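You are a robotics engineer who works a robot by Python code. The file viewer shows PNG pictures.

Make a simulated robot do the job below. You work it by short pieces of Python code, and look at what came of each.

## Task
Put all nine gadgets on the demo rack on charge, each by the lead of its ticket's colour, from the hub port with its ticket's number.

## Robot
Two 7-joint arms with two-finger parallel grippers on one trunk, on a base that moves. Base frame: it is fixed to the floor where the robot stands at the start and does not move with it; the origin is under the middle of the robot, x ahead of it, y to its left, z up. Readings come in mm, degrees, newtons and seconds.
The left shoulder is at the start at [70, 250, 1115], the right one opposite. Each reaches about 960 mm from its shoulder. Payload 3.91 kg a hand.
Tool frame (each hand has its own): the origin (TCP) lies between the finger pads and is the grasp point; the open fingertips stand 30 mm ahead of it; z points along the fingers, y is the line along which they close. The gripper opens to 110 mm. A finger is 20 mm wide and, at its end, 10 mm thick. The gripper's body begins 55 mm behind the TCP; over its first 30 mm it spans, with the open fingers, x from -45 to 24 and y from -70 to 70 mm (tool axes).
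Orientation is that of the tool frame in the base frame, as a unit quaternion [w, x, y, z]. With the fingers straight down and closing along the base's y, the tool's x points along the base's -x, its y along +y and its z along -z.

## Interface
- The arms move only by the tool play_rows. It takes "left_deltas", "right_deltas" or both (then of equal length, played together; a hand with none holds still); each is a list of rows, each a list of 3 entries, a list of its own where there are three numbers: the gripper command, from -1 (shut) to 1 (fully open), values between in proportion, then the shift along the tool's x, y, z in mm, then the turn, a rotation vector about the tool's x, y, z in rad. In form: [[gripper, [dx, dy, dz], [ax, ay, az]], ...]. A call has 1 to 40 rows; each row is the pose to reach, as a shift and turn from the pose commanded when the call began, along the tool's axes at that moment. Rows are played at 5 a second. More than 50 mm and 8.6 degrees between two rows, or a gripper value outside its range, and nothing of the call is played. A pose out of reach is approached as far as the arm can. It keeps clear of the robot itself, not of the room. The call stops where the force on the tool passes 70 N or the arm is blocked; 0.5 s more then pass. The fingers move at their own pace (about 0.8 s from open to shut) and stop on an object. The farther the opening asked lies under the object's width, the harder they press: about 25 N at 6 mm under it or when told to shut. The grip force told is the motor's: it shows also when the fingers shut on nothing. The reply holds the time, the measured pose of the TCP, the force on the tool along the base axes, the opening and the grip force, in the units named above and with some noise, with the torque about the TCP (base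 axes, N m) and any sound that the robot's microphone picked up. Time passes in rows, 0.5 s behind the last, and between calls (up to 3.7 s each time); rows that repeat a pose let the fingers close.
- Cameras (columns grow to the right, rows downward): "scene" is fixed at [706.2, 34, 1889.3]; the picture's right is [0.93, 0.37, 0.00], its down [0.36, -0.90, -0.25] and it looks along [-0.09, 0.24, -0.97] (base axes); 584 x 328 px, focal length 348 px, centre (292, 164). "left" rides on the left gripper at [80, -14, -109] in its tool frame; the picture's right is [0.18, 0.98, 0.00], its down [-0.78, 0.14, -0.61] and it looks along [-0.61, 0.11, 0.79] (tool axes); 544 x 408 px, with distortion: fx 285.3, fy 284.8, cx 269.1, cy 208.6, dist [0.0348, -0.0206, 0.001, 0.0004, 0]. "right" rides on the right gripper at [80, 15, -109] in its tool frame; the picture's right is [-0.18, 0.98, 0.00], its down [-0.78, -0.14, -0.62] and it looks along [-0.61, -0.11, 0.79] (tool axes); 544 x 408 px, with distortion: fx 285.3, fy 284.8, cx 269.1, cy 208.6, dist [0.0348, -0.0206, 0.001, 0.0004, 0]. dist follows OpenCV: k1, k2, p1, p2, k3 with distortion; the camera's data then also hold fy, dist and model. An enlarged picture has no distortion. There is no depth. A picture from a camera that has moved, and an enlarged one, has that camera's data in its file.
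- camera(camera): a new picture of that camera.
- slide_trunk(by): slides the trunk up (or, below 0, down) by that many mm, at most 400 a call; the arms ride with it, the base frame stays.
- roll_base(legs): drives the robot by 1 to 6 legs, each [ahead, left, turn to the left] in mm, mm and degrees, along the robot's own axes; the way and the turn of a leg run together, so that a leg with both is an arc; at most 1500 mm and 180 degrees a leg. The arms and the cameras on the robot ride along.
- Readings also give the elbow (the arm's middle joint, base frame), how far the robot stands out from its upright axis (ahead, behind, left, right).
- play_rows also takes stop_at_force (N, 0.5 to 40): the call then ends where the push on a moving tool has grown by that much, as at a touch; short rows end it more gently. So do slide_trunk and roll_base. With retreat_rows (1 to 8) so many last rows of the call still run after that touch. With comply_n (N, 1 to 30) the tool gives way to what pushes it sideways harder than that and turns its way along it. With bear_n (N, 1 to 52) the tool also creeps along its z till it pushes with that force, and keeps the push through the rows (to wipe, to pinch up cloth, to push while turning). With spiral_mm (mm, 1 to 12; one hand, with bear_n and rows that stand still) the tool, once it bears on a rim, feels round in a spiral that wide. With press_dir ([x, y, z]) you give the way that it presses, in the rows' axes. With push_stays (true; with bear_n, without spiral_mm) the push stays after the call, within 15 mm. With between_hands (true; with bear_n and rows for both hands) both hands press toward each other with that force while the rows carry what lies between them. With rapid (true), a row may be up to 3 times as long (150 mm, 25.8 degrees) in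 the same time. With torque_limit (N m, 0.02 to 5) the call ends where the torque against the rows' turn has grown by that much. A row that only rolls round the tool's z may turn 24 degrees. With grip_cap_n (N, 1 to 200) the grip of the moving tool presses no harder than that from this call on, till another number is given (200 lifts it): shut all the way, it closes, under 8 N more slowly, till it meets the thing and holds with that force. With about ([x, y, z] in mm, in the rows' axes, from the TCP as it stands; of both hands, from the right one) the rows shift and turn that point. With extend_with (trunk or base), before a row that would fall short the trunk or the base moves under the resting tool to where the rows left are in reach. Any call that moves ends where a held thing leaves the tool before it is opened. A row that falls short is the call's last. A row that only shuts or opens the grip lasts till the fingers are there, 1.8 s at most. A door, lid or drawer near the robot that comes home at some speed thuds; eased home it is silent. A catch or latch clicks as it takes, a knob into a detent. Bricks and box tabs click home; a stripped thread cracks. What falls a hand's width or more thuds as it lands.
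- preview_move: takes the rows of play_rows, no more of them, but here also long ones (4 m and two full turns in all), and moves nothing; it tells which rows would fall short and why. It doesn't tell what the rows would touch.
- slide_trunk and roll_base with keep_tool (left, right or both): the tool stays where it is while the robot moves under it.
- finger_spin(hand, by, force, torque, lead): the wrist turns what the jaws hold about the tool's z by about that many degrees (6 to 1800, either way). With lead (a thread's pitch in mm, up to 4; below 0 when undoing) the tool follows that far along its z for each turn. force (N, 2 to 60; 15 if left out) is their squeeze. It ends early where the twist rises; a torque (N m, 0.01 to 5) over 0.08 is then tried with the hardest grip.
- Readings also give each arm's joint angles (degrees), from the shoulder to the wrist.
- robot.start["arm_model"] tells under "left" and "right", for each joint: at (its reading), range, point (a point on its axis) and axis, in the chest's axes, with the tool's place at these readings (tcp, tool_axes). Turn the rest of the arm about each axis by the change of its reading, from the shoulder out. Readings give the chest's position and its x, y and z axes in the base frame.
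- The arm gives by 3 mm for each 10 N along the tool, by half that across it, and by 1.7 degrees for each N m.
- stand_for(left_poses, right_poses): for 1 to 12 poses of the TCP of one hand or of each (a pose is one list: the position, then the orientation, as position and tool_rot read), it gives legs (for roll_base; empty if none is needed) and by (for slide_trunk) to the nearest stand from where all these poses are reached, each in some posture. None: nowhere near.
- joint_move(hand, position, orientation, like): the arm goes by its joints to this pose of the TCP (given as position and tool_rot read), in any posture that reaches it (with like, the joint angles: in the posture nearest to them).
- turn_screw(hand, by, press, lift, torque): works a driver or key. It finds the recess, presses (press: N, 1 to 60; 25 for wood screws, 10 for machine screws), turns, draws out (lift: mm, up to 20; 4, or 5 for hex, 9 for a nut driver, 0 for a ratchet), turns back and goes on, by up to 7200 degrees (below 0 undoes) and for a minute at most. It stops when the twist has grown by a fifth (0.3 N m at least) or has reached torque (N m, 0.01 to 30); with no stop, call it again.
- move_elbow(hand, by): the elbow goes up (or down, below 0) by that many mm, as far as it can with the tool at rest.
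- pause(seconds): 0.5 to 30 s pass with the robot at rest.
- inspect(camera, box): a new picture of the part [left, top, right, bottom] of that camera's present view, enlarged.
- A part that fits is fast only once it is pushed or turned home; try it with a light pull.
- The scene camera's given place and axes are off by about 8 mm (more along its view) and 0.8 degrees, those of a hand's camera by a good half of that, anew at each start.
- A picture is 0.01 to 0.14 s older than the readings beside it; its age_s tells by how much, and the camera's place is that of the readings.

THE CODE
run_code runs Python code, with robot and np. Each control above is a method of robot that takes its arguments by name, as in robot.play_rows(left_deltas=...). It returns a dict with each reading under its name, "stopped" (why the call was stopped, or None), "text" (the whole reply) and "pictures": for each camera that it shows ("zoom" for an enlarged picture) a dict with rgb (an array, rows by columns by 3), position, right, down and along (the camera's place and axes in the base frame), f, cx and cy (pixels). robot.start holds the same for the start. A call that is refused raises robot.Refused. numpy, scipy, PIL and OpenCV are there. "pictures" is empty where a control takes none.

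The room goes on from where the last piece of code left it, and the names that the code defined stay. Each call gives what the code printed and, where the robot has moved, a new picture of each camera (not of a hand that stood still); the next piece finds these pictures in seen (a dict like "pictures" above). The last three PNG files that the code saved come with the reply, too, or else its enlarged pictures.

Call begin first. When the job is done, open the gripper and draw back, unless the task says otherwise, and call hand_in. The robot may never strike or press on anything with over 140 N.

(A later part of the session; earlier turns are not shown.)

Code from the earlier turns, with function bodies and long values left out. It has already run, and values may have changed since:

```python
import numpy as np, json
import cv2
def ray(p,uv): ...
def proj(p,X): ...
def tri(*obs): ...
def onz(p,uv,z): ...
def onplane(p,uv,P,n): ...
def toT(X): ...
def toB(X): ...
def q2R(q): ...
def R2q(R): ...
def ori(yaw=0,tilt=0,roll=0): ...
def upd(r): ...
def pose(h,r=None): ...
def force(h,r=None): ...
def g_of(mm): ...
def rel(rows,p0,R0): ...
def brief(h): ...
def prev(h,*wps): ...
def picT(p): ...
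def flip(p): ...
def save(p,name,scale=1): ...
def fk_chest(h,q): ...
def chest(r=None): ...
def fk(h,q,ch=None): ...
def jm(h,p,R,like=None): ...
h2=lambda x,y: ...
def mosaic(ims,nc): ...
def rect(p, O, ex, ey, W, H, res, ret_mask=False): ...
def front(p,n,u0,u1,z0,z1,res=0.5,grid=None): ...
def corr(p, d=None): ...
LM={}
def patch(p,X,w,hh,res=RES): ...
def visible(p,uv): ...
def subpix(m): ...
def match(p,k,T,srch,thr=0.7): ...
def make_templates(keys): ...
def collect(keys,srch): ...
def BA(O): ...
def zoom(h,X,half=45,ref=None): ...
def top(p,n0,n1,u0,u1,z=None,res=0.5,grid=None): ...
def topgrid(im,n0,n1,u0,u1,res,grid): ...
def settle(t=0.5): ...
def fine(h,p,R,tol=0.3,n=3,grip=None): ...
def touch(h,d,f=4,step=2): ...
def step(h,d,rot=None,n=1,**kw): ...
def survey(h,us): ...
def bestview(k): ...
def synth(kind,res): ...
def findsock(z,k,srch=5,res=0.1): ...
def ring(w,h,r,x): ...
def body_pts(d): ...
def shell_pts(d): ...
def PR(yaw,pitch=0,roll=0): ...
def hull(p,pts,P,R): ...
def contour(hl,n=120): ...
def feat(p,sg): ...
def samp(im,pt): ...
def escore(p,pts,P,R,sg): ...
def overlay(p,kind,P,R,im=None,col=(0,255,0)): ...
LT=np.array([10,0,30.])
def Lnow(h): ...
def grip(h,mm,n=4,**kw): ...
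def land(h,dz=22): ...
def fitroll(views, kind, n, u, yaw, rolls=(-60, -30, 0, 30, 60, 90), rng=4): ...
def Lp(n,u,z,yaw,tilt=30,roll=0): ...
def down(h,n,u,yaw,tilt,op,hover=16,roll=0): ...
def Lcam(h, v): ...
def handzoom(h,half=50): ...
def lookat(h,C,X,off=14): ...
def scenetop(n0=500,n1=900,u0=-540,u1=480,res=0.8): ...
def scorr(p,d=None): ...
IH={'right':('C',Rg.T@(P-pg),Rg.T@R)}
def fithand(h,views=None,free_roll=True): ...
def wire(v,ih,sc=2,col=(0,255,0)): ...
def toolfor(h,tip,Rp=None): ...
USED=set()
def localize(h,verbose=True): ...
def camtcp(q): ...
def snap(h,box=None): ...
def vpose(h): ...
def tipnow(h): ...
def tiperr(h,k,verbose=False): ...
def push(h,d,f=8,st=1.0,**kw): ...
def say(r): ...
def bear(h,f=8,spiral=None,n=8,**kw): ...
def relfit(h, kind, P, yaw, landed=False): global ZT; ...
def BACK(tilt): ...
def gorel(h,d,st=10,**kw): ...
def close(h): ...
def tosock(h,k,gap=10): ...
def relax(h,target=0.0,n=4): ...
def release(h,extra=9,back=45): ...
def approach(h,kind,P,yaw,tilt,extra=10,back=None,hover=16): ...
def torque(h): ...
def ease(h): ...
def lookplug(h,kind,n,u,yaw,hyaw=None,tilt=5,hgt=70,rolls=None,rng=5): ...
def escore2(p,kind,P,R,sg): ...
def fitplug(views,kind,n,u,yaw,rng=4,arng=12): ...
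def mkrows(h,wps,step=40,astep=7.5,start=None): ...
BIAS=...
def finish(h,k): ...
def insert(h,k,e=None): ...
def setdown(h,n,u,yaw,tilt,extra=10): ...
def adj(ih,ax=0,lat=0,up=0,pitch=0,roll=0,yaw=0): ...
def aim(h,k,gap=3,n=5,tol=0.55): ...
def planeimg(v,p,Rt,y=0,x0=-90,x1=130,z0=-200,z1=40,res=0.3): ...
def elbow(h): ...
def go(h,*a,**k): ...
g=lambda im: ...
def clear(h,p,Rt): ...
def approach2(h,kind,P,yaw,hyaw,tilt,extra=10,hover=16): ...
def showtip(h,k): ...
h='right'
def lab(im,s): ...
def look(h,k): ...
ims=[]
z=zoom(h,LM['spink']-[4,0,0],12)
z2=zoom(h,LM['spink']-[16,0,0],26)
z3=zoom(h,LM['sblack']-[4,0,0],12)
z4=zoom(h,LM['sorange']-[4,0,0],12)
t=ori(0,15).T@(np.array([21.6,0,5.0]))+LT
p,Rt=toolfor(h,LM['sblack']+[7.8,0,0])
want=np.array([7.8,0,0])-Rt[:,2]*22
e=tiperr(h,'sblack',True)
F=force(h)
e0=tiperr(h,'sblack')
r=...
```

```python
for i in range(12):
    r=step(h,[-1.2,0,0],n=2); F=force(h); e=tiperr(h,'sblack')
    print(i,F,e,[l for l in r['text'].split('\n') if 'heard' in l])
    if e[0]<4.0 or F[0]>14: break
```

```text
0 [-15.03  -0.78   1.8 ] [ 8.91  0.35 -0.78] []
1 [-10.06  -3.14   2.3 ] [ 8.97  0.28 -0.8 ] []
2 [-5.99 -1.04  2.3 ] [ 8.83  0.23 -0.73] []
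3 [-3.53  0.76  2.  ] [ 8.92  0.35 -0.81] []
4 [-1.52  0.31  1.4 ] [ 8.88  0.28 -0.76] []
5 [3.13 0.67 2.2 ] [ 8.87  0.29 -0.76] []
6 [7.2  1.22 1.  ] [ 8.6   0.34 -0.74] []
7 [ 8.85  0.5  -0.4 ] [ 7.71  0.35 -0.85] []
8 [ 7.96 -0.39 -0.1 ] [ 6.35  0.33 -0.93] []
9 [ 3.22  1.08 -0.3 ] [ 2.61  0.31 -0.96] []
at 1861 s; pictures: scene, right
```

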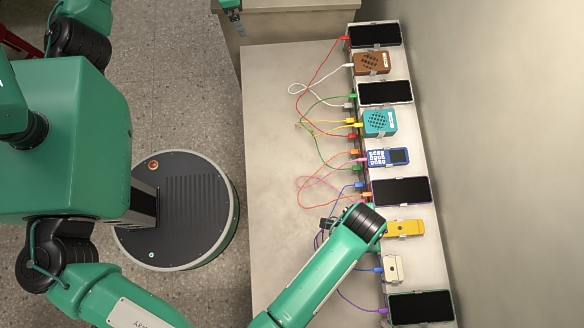

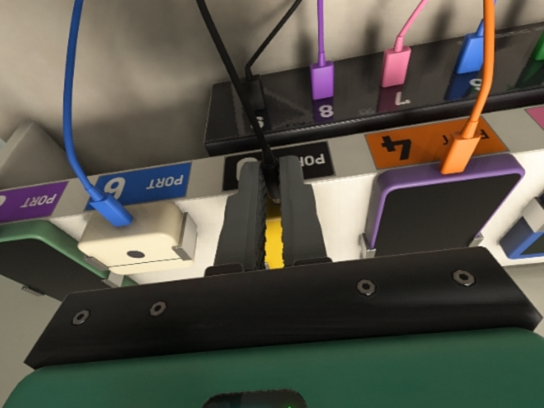

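```python
sn=False
for f0 in (13,16):
    r=bear(h,f0,n=14); sn|='snap' in r['text']; e=tiperr(h,'sblack'); print(f0,sn,e)
if sn and e[0]>8.5:
    ease(h); release(h)
    r=go(h,(*Lp(885,LM['sblack'][1]-15,1030,0,-8),110),step=15,quiet=True)
    ims=[lab(zoom(h,LM[k]-[4,0,0],12)['rgb'],k) for k in ['sblack','hp9','hp8']]
    r=go(h,Lp(885,-385,1030,0,-8),step=25,quiet=True)
    ims+=[lab(zoom(h,LM[k]-[4,0,0],12)['rgb'],k) for k in ['sblue','spurple','hp9']]
    save(mosaic(ims,3),'a.png',1.0)
```

```text
['stops so far: 1']
  F [-10.64  -1.17   2.5 ] open 8.9
13 False [ 8.85  0.32 -0.86]
   ['stops so far: 1']
  F [-17.3   -2.43   3.7 ] open 8.9
16 False [ 8.93  0.29 -0.83]
at 1867 s; pictures: scene, right
```

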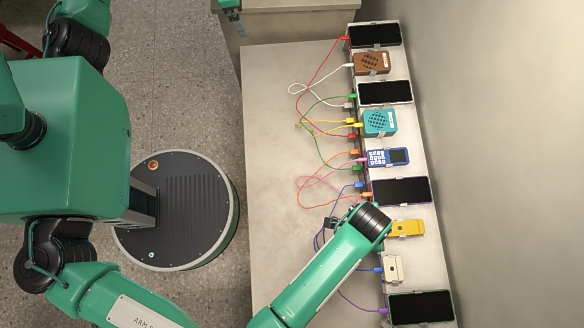

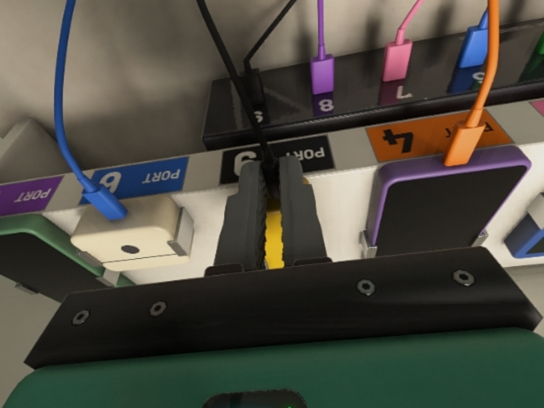

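```python
step(h,[-4,0,0],n=2); print(force(h)); release(h)
r=go(h,(*Lp(885,LM['sblack'][1]-15,1030,0,-8),110),step=15,quiet=True)
ims=[lab(zoom(h,LM[k]-[4,0,0],12)['rgb'],k) for k in ['sblack','hp8']]
ims.append(lab(overlay(zoom(h,LM['sblack']-[16,0,0],26),'B',LM['sblack'],np.eye(3)),'sblack'))
r=go(h,Lp(885,-385,1030,0,-8),step=25,quiet=True)
ims+=[lab(zoom(h,LM[k]-[4,0,0],12)['rgb'],k) for k in ['sblue','spurple','hp9']]
save(mosaic(ims,3),'a.png',1.0)
```

```text
[-5.1  -0.81  1.9 ]
   ['stops so far: 1']
   ['right hand out of reach, approached as far as the arm can: row 5 (row 5: joint 7 at its end (1 is at the shoulder); short by 24.0 mm and 0.0 degrees)', 'stops so far: 1']
right t 1874.9 p [ 896.65 -339.67 1056.8 ] z [-0.13 -0.   -0.99] y [ 0.01  1.   -0.01] F [-0.22  0.45  1.2 ] open 110.0 gf 0.1 elb [ 554. -369. 1201.] stop None
Traceback (most recent call last):
  File "code248", line 5, in <module>
    r=go(h,Lp(885,-385,1030,0,-8),step=25,quiet=True)
  File "code158", line 7, in go
    say(r);brief(h);raise RuntimeError('move fell short')
                    ^^^^^^^^^^^^^^^^^^^^^^^^^^^^^^^^^^^^^
RuntimeError: move fell short
at 1875 s; pictures: scene, right, 3004_zoom.png, 3006_zoom.png, 3008_zoom.png
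```

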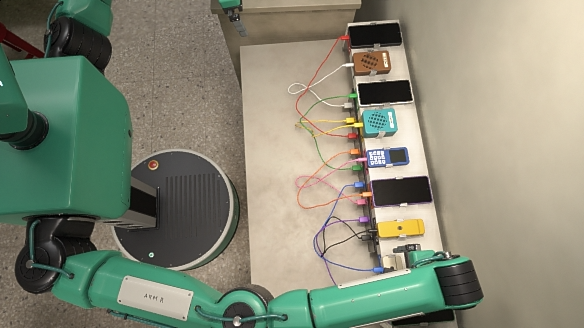

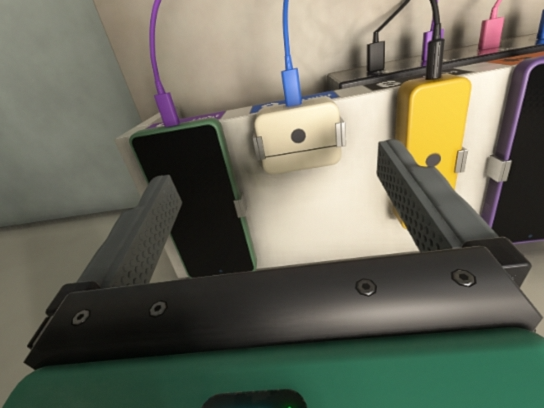

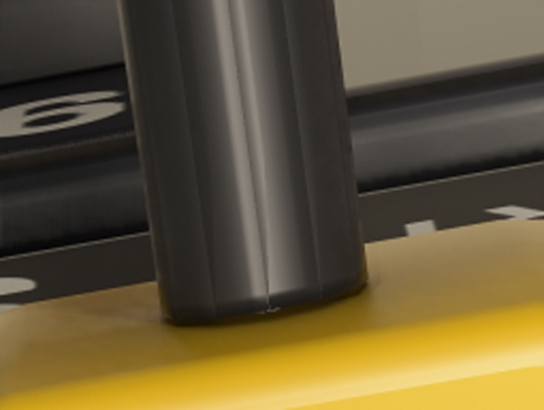

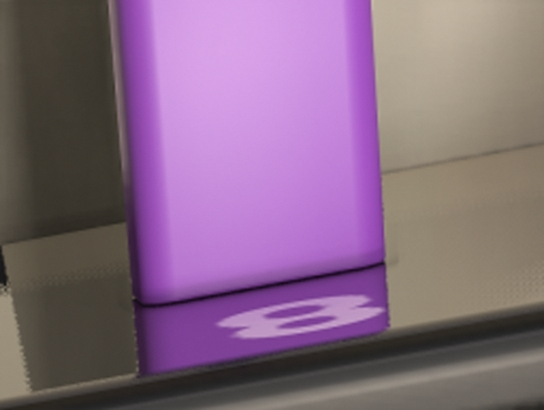

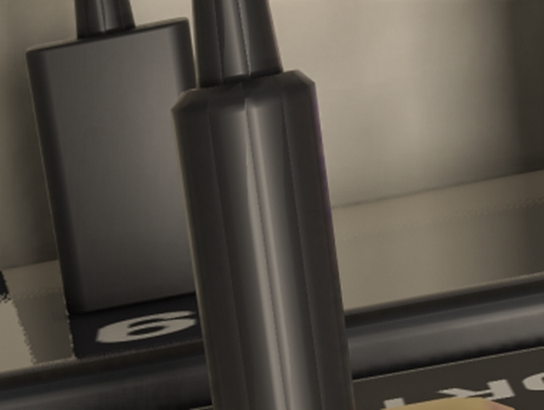

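```python
r=go(h,Lp(840,-330,1060,-30,0),Lp(858,-350,1030,-90,0),step=25,quiet=True)
G={}
for k in ['spurple','sblue','sblack','sorange','spink']:
    r=go(h,Lp(858,LM[k][1]+45,1025,-90,0),step=25,quiet=True)
    z=zoom(h,LM[k]-[3,0,0],10); print(k,z['position']-LM[k]); G[k]=lab(z['rgb'],k)
save(mosaic(list(G.values()),3),'a.png',1.0)
```

```text
spurple [ -3.29 115.82 215.78]
sblue [ -5.05 113.03 211.35]
sblack [ -0.34 114.6  213.14]
sorange [ -0.7  113.86 219.57]
spink [ -0.87 113.37 218.39]
at 1885 s; pictures: scene, right, a.png
```

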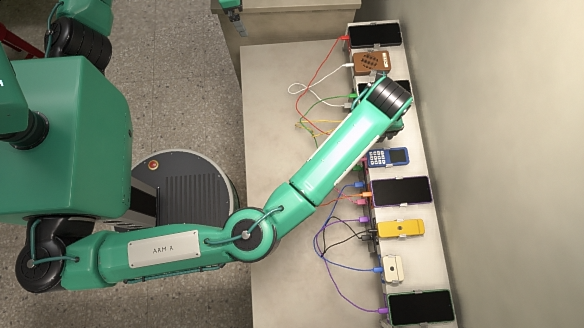

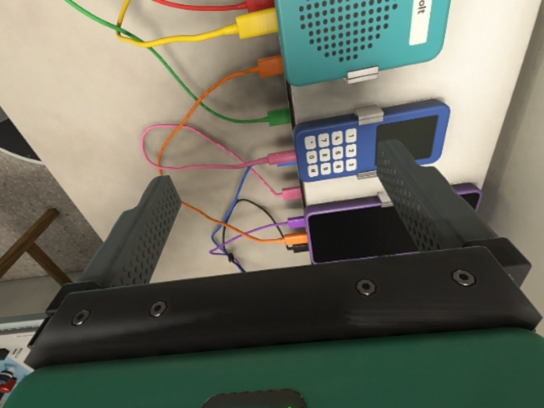

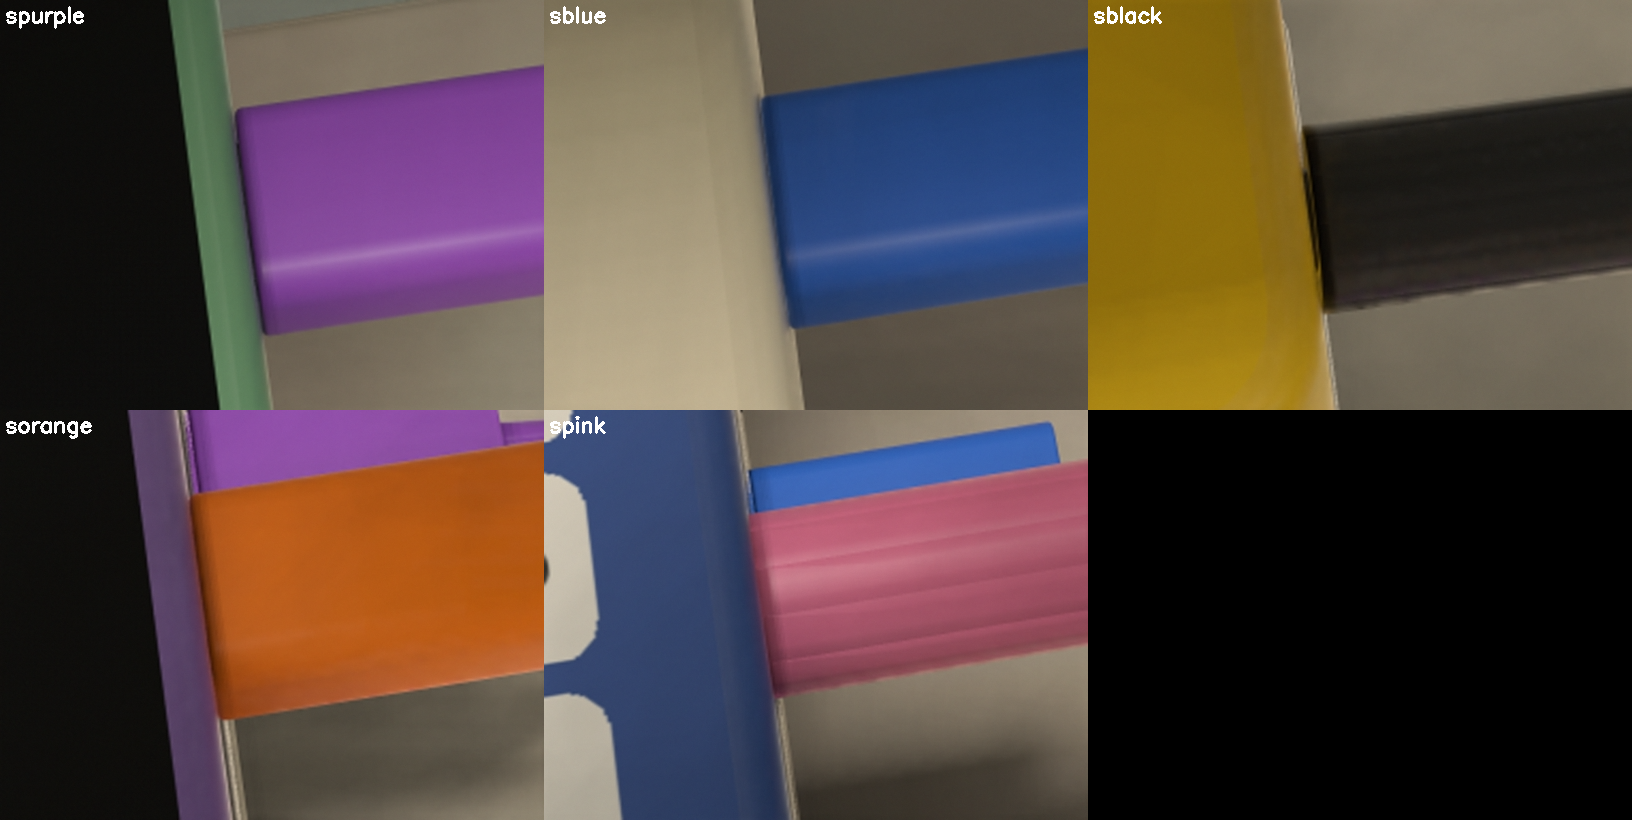

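```python
t=ori(0,15).T@(np.array([22.3,0,5.3]))+LT; IH[h]=('B',t,ori(0,15).T)
p,Rt=toolfor(h,LM['sblack']+[8.6,0,0])
r=go(h,Lp(840,-150,1050,-45,5),(*Lp(845,-223,1030,0,12),22),(p-Rt[:,2]*22,Rt),(p-Rt[:,2]*22,Rt),step=20,quiet=True)
e=tiperr(h,'sblack',True); want=np.array([8.6,0,0])-Rt[:,2]*22; print(e,want)
step(h,(want-e)*0.7,n=3)
r=gorel(h,Rt[:,2]*22,st=3,stop_at_force=2.5); print(r['stopped'])
for i in range(3):
    e=tiperr(h,'sblack'); print(e); d=np.array([8.6,0.25,0.1])-e
    if np.abs(d).max()<0.6: break
    step(h,d*0.6,n=3)
close(h); print(tiperr(h,'sblack'))
save(wire(handzoom(h,45),IH[h],2),'a.png',0.8)
```

```text
loc [-0.6   0.63 -0.21] ['tdorange', 'tdblack', 'tpblack', 'tpblue'] res 0.3
[ 2.24 -0.43 18.8 ] [ 2.91  0.   21.25]
None
[ 9.31  1.43 -0.82]
[8.41 1.4  0.31]
[8.44 1.34 0.19]
closed 9.0 8.9 25.0 [-1.65 -1.08 -0.7 ]
[ 9.21  0.43 -0.43]
at 1898 s; pictures: scene, right, a.png
```

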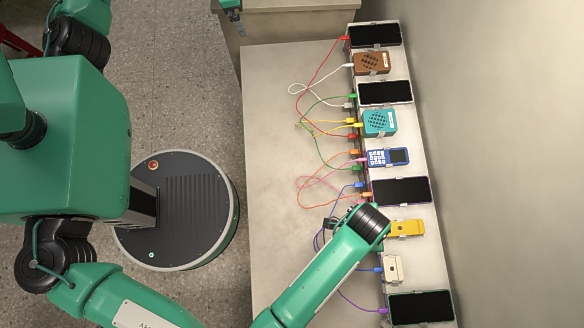

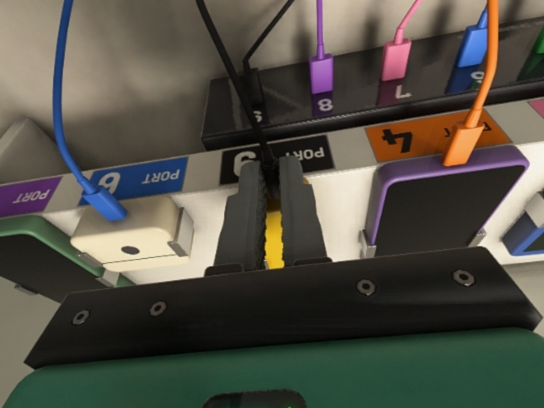

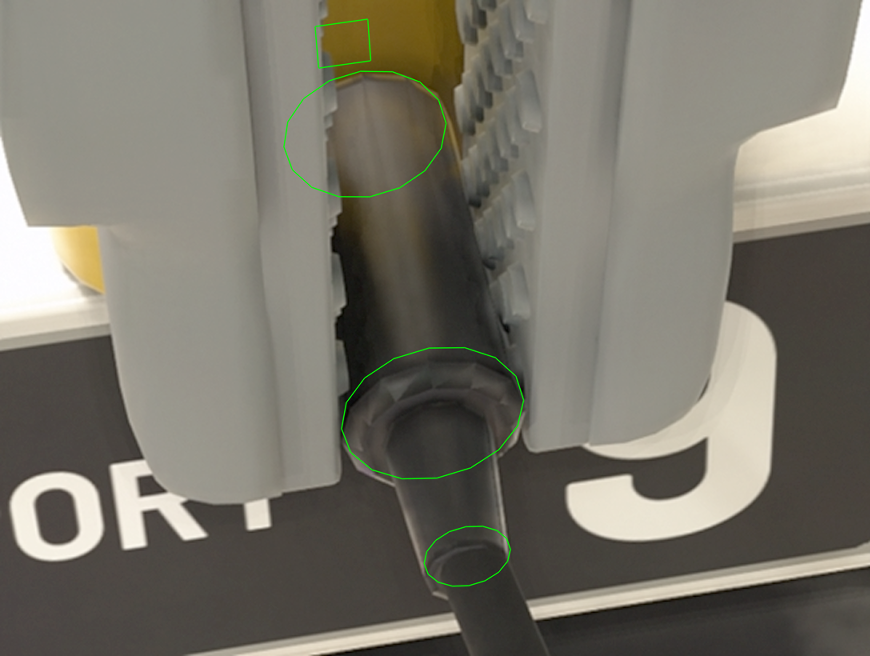

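```python
e_in=tiperr(h,'sblack')
r=gorel(h,[-17,0,0],st=0.8); say(r); e=tiperr(h,'sblack'); print(e,force(h))
BIAS[(h,'B')]=(e_in[1],e_in[2]+0.1)
USED.discard('sblack')
e=aim(h,'sblack',tol=0.45)
save(mosaic([wire(handzoom(h,50),IH[h],1),cv2.resize(showtip(h,'sblack'),None,fx=.5,fy=.5)],2),'a.png',1.5)
```

```text
['heard: pop', 'stops so far: 1']
[-8.52 -0.55 -0.48] [0.22 0.   0.6 ]
 aim err [-8.53 -0.56 -0.48]
 aim err [-3.99  0.17 -0.61]
tip-sock (no loc) [-5.17 -0.77 -1.43]
at 1903 s; pictures: scene, right, a.png
```

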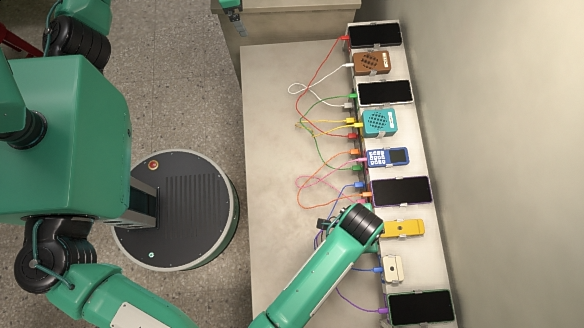

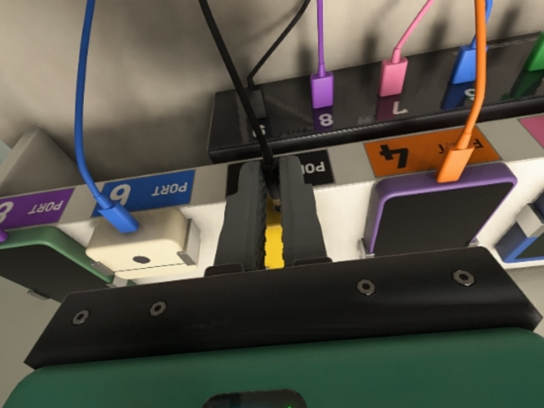

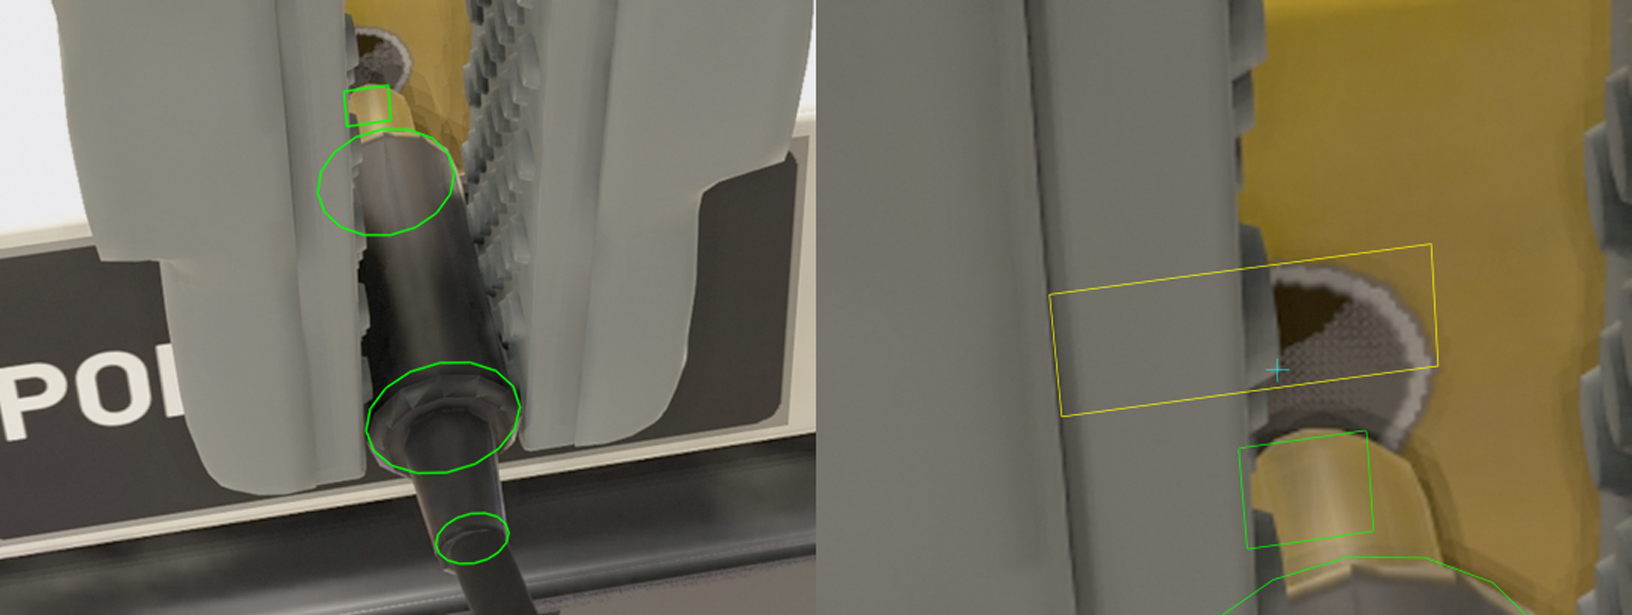

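```python
ok=insert(h,'sblack'); print(ok)
r=bear(h,18,n=8); print(tiperr(h,'sblack'))
save(wire(handzoom(h,45),IH[h],2),'a.png',0.8)
```

```text
['stops so far: 1', "stopped in row 12 (right hand): the force on the tool changed by as much as was asked; the commanded pose now lies on the row's line, as far along as the tool got"]
  F [-0.76 -1.74  0.1 ] open 8.9
 after feed [ 3.89  0.41 -0.58] [-1.2  -3.98  0.3 ]
   ['heard: snap', 'stops so far: 1']
  F [-11.85  -3.81   0.9 ] open 8.9
 after press [ 9.27  0.46 -0.38] snap True
True
   ['stops so far: 1']
  F [-17.12  -3.87   0.6 ] open 8.9
[ 9.35  0.44 -0.49]
at 1912 s; pictures: scene, right, a.png
```

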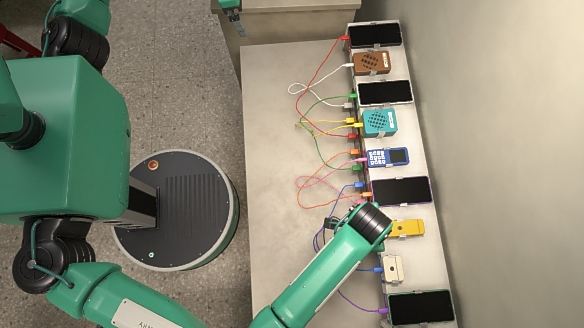

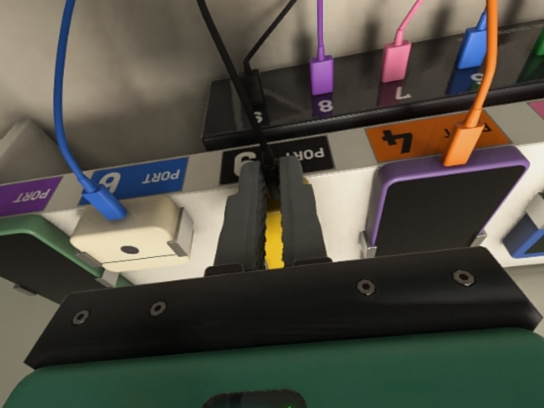

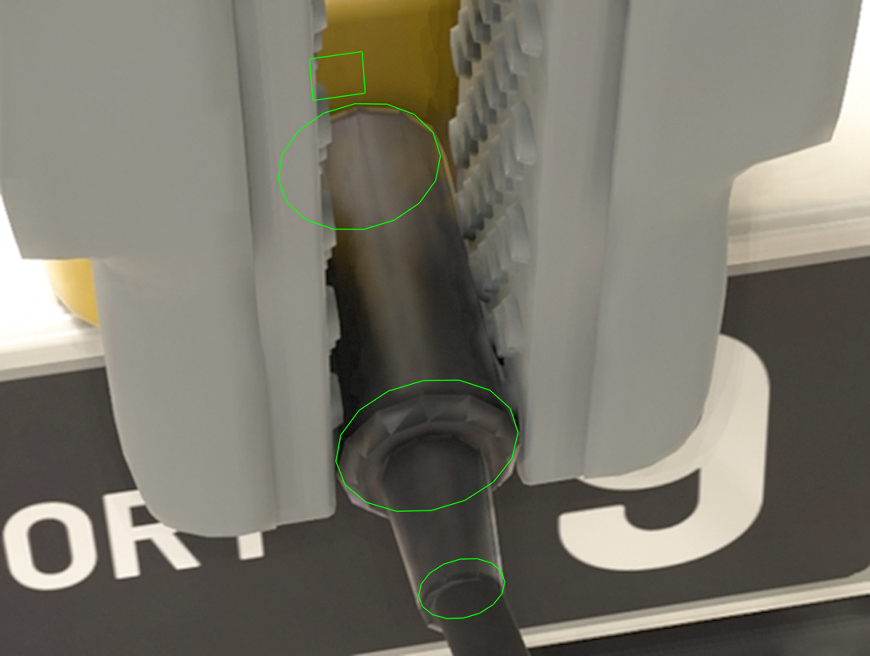

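```python
step(h,[-3.0,-0.5,0],n=2); print(force(h)); release(h); USED.add('sblack')
r=go(h,(*Lp(845,-215,1040,-30,5),110),Lp(858,-180,1030,-90,0),step=20,quiet=True)
G={}
for k in ['sblack','syellow']:
    r=go(h,Lp(858,LM[k][1]+(45 if k=='sblack' else -10),1030,-90,0 if k=='sblack' else -8),step=25,quiet=True)
    z=zoom(h,LM[k]-[3,0,0],10); print(k,z['position']-LM[k]); G[k]=lab(z['rgb'],k)
save(mosaic(list(G.values()),2),'a.png',1.4)
```

```text
[-10.42  -2.74   0.7 ]
   ['stops so far: 1']
sblack [ -1.72 113.42 216.44]
syellow [ -0.91  37.95 216.68]
at 1922 s; pictures: scene, right, a.png
```

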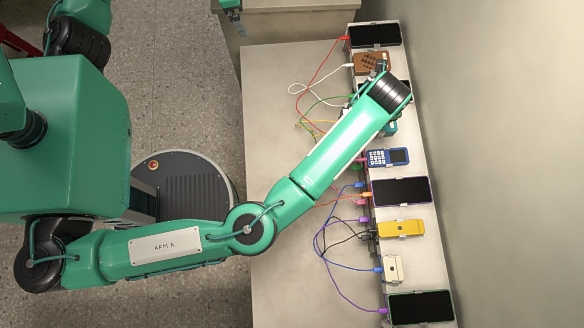

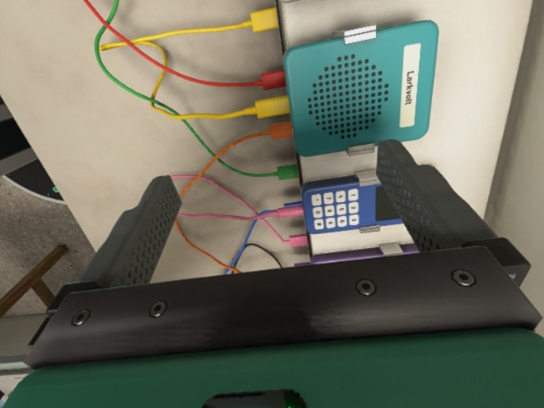

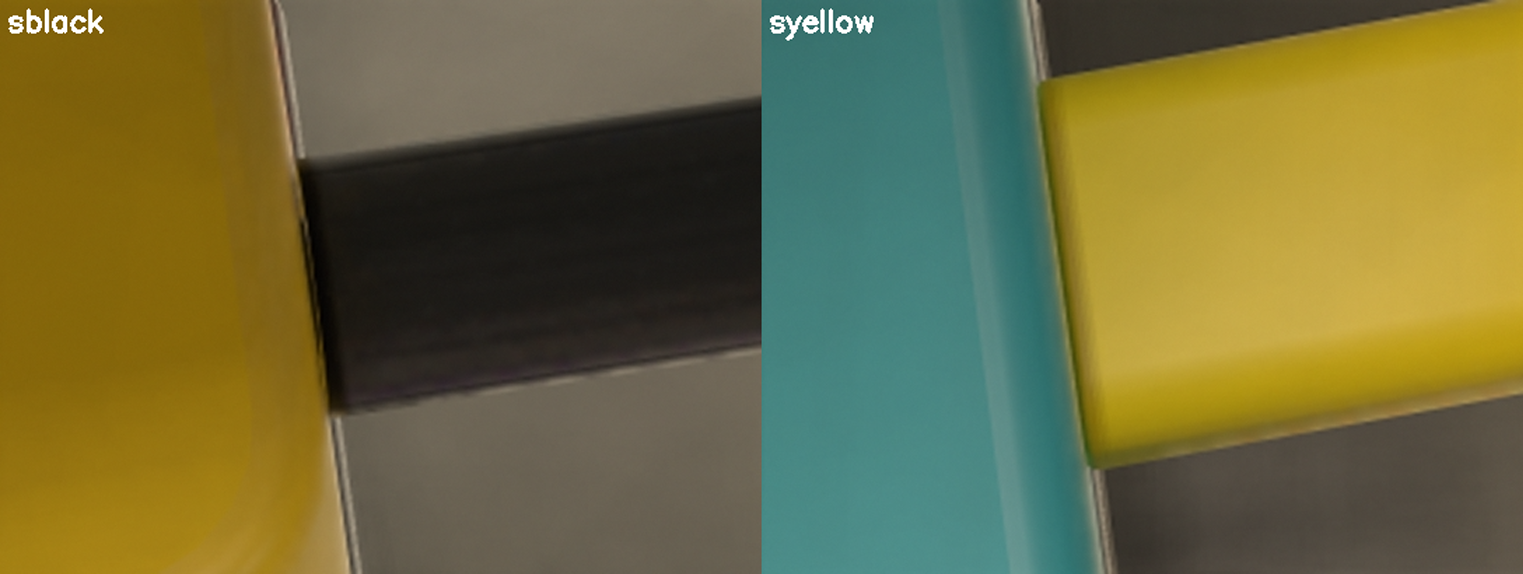

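```python
r=go(h,Lp(760,-50,1080,-45,5),([500,-420,1080],ori(0,10),110),step=30,quiet=True)
h='left'
W=[(*Lp(720,250,1080,45,5),110),Lp(858,124,1035,90,0)]
prev(h,*W,Lp(858,320,1035,90,0))
r=go(h,*W,step=30,quiet=True)
G={}
for k in ['sgreen','swhite','sred']:
    r=go(h,Lp(858,LM[k][1]-45,1035,90,0),step=25,quiet=True)
    z=zoom(h,LM[k]-[3,0,0],10); print(k,z['position']-LM[k],elbow(h)); G[k]=lab(z['rgb'],k)
r=go(h,Lp(830,200,1060,45,0),Lp(850,110,1060,5,-2),step=25,quiet=True)
for k in ['hp1','hp2','hp3','hp4','hp5','hp6']: G[k]=lab(zoom(h,LM[k]-[8,0,0],20)['rgb'],k)
save(mosaic(list(G.values()),3),'a.png',1.0)
```

```text
every row is in reach
sgreen [  -2.   -110.41  228.69] [ 551.11  345.16 1242.6 ]
swhite [  -0.89 -108.54  223.56] [ 527.11  415.12 1240.4 ]
sred [  -4.15 -110.12  228.77] [ 502.6   456.73 1237.6 ]
at 1937 s; pictures: scene, right, left, a.png
```

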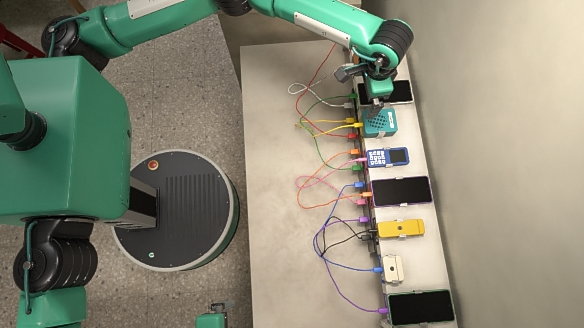

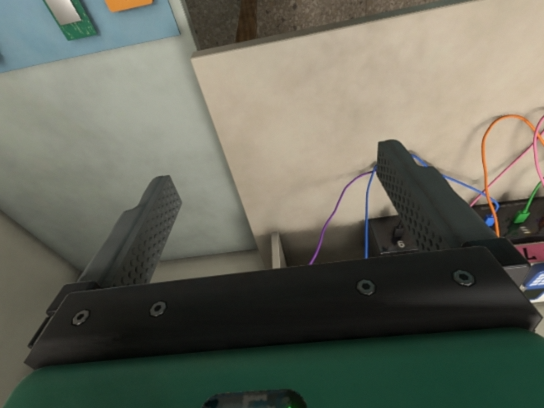

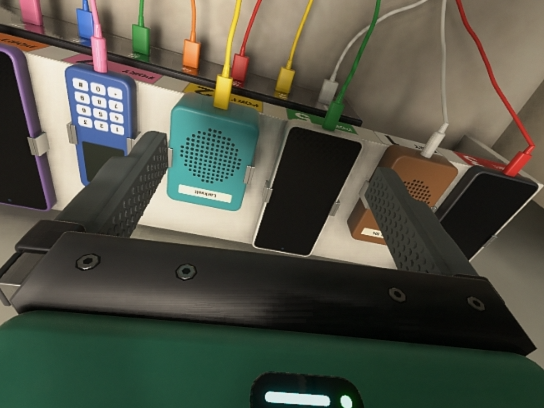

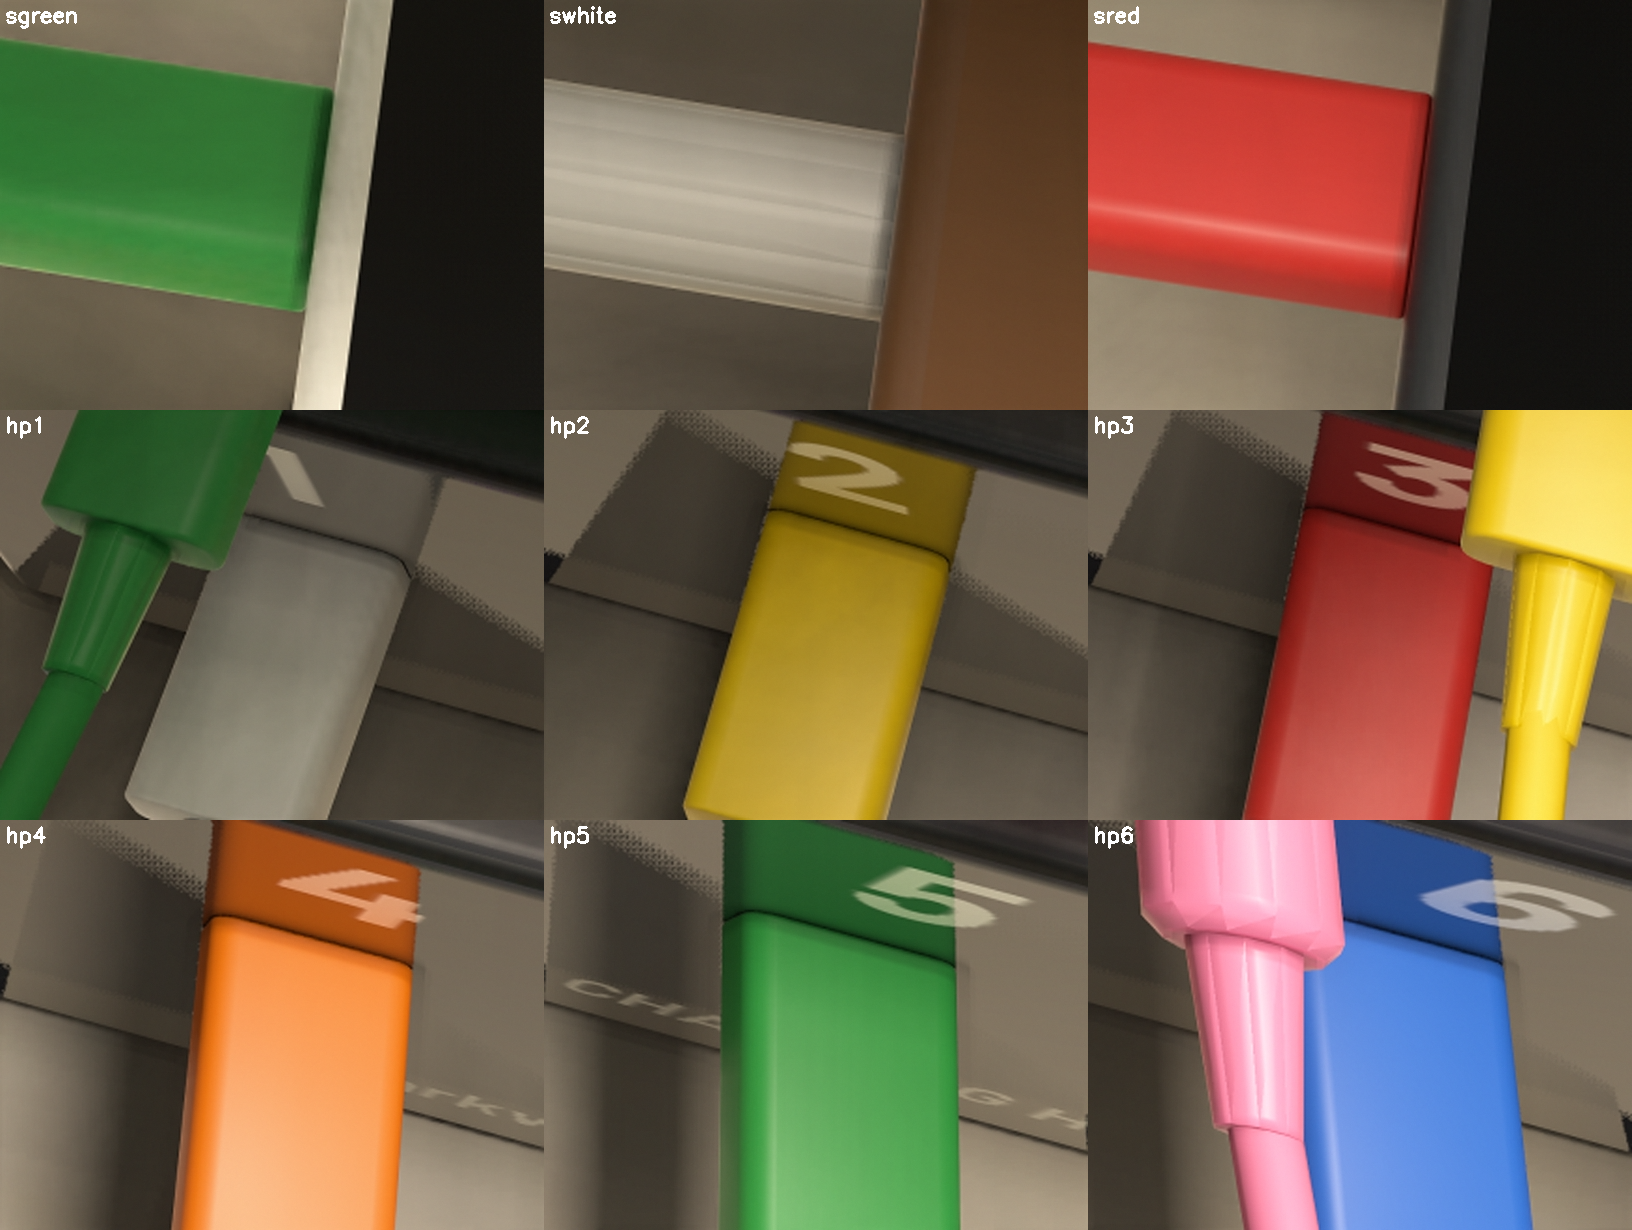

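```python
r=go('left',Lp(720,130,1080,0,15),Lp(620,170,1030,0,35),step=30,quiet=True)
r=go('right',Lp(840,-275,1070,0,0),step=30,quiet=True)
H=[lab(zoom('right',LM[k]-[8,0,0],20)['rgb'],k) for k in ['hp7','hp8','hp9']]
r=go('right',Lp(720,-230,1080,0,15),Lp(620,-220,1030,0,35),step=30,quiet=True)
a=snap('left',[60,150,480,408]);b=snap('right',[60,150,480,408])
save(mosaic([a['rgb'],b['rgb']],2),'a.png',1.5); save(mosaic(H,3),'b.png',1)
r=go('left',([540,370,1100],ori(0,10),110),step=30,quiet=True)
r=go('right',([500,-420,1100],ori(0,10),110),step=30,quiet=True)
settle(5); save(scenetop(n1=1060),'c.png',1); brief('left'); brief('right')
```

```text
left t 1954.9 p [ 538.57  365.72 1097.7 ] z [ 0.18 -0.01 -0.98] y [ 0.    1.   -0.01] F [-0.36  0.85  0.1 ] open 110.1 gf 0.1 elb [ 263.  636. 1199.] stop None
right t 1954.9 p [ 498.23 -422.28 1100.9 ] z [ 0.17  0.   -0.98] y [-0.  1.  0.] F [-0.31  0.04  0.  ] open 109.6 gf 0.0 elb [ 201. -650. 1163.] stop None
at 1955 s; pictures: scene, right, left, a.png, b.png, c.png
```

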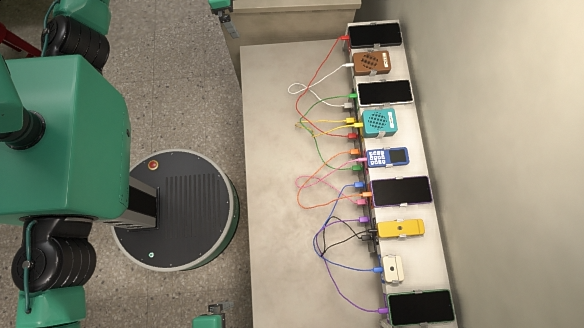

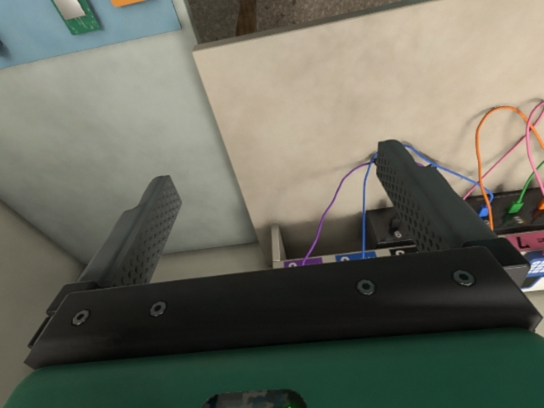

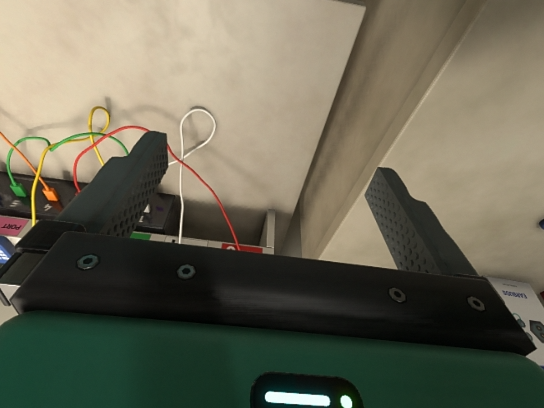

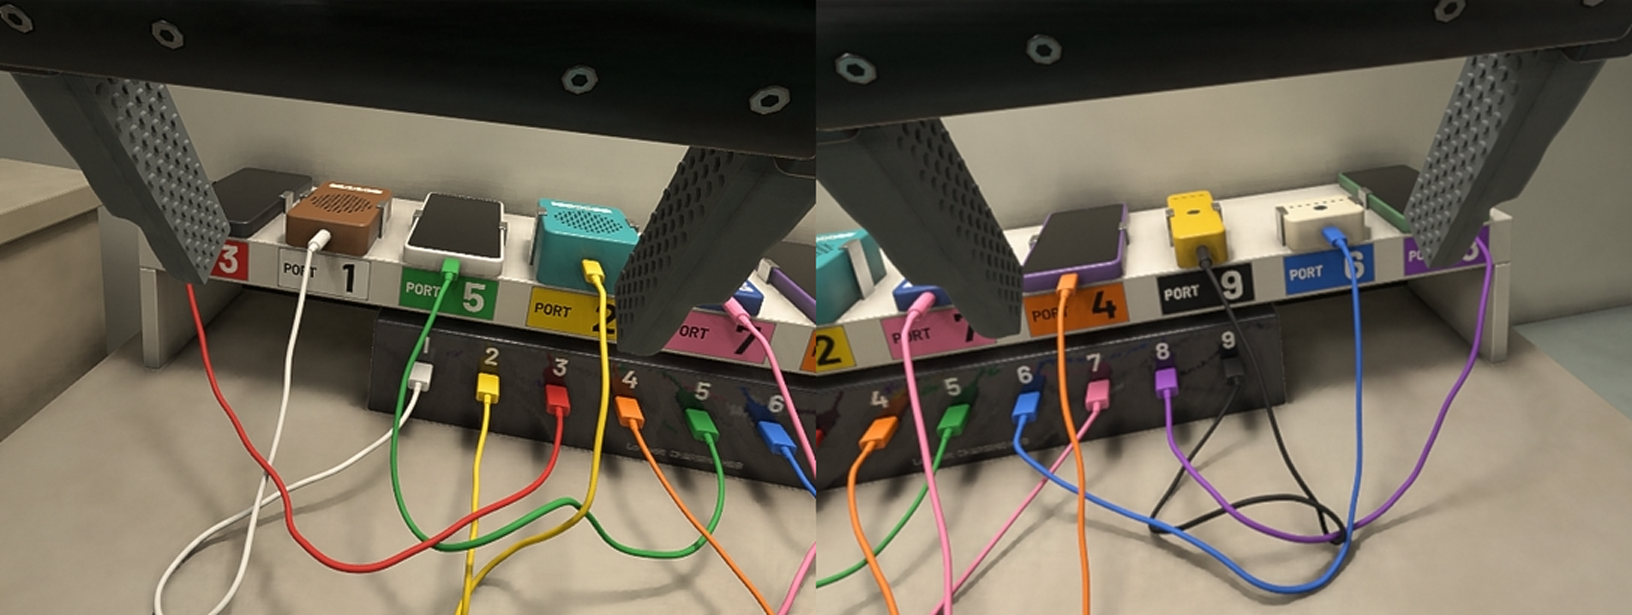

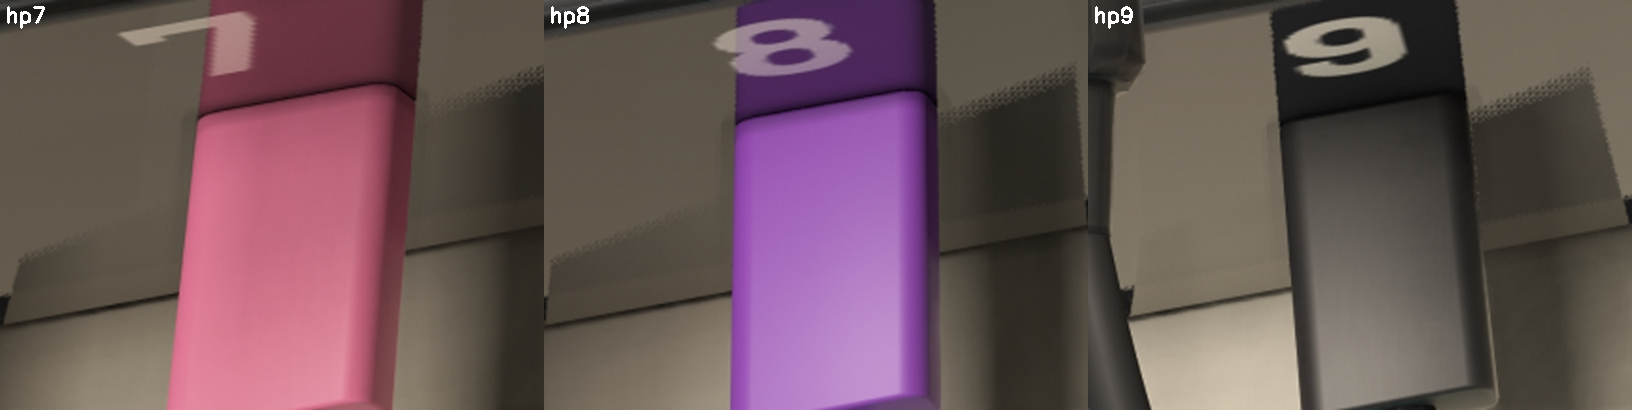

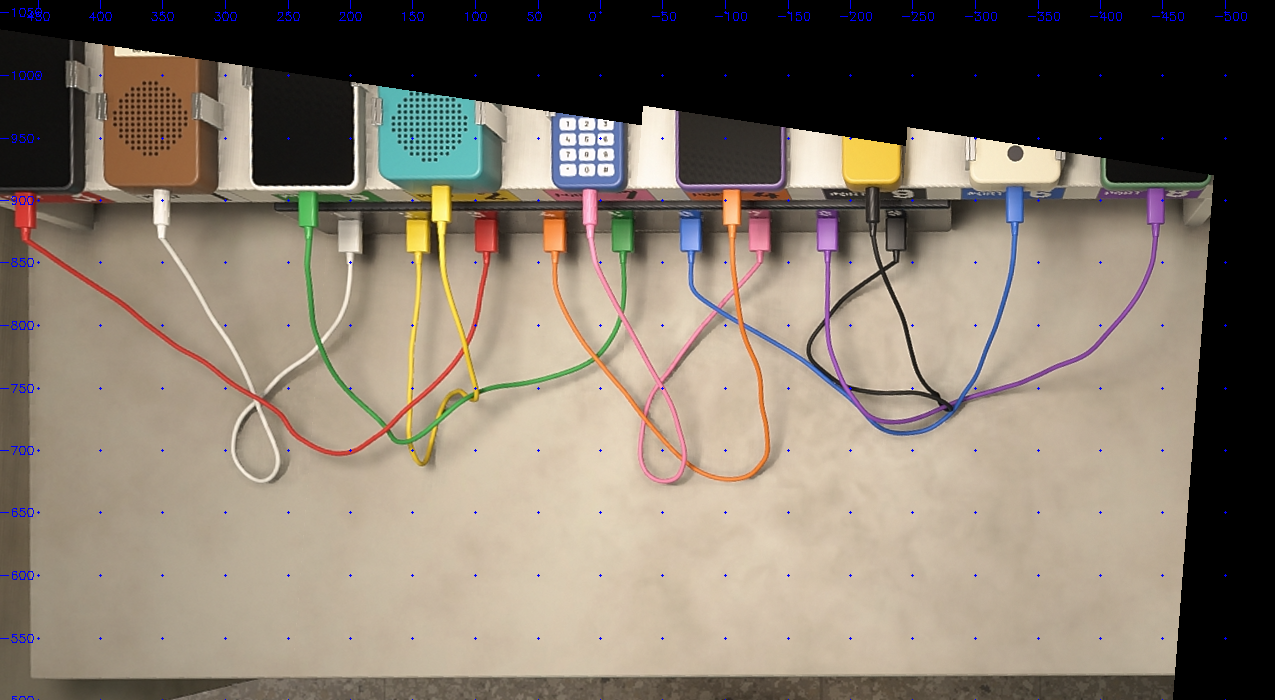

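Request:
hand_in()

```text
Handed in.
```

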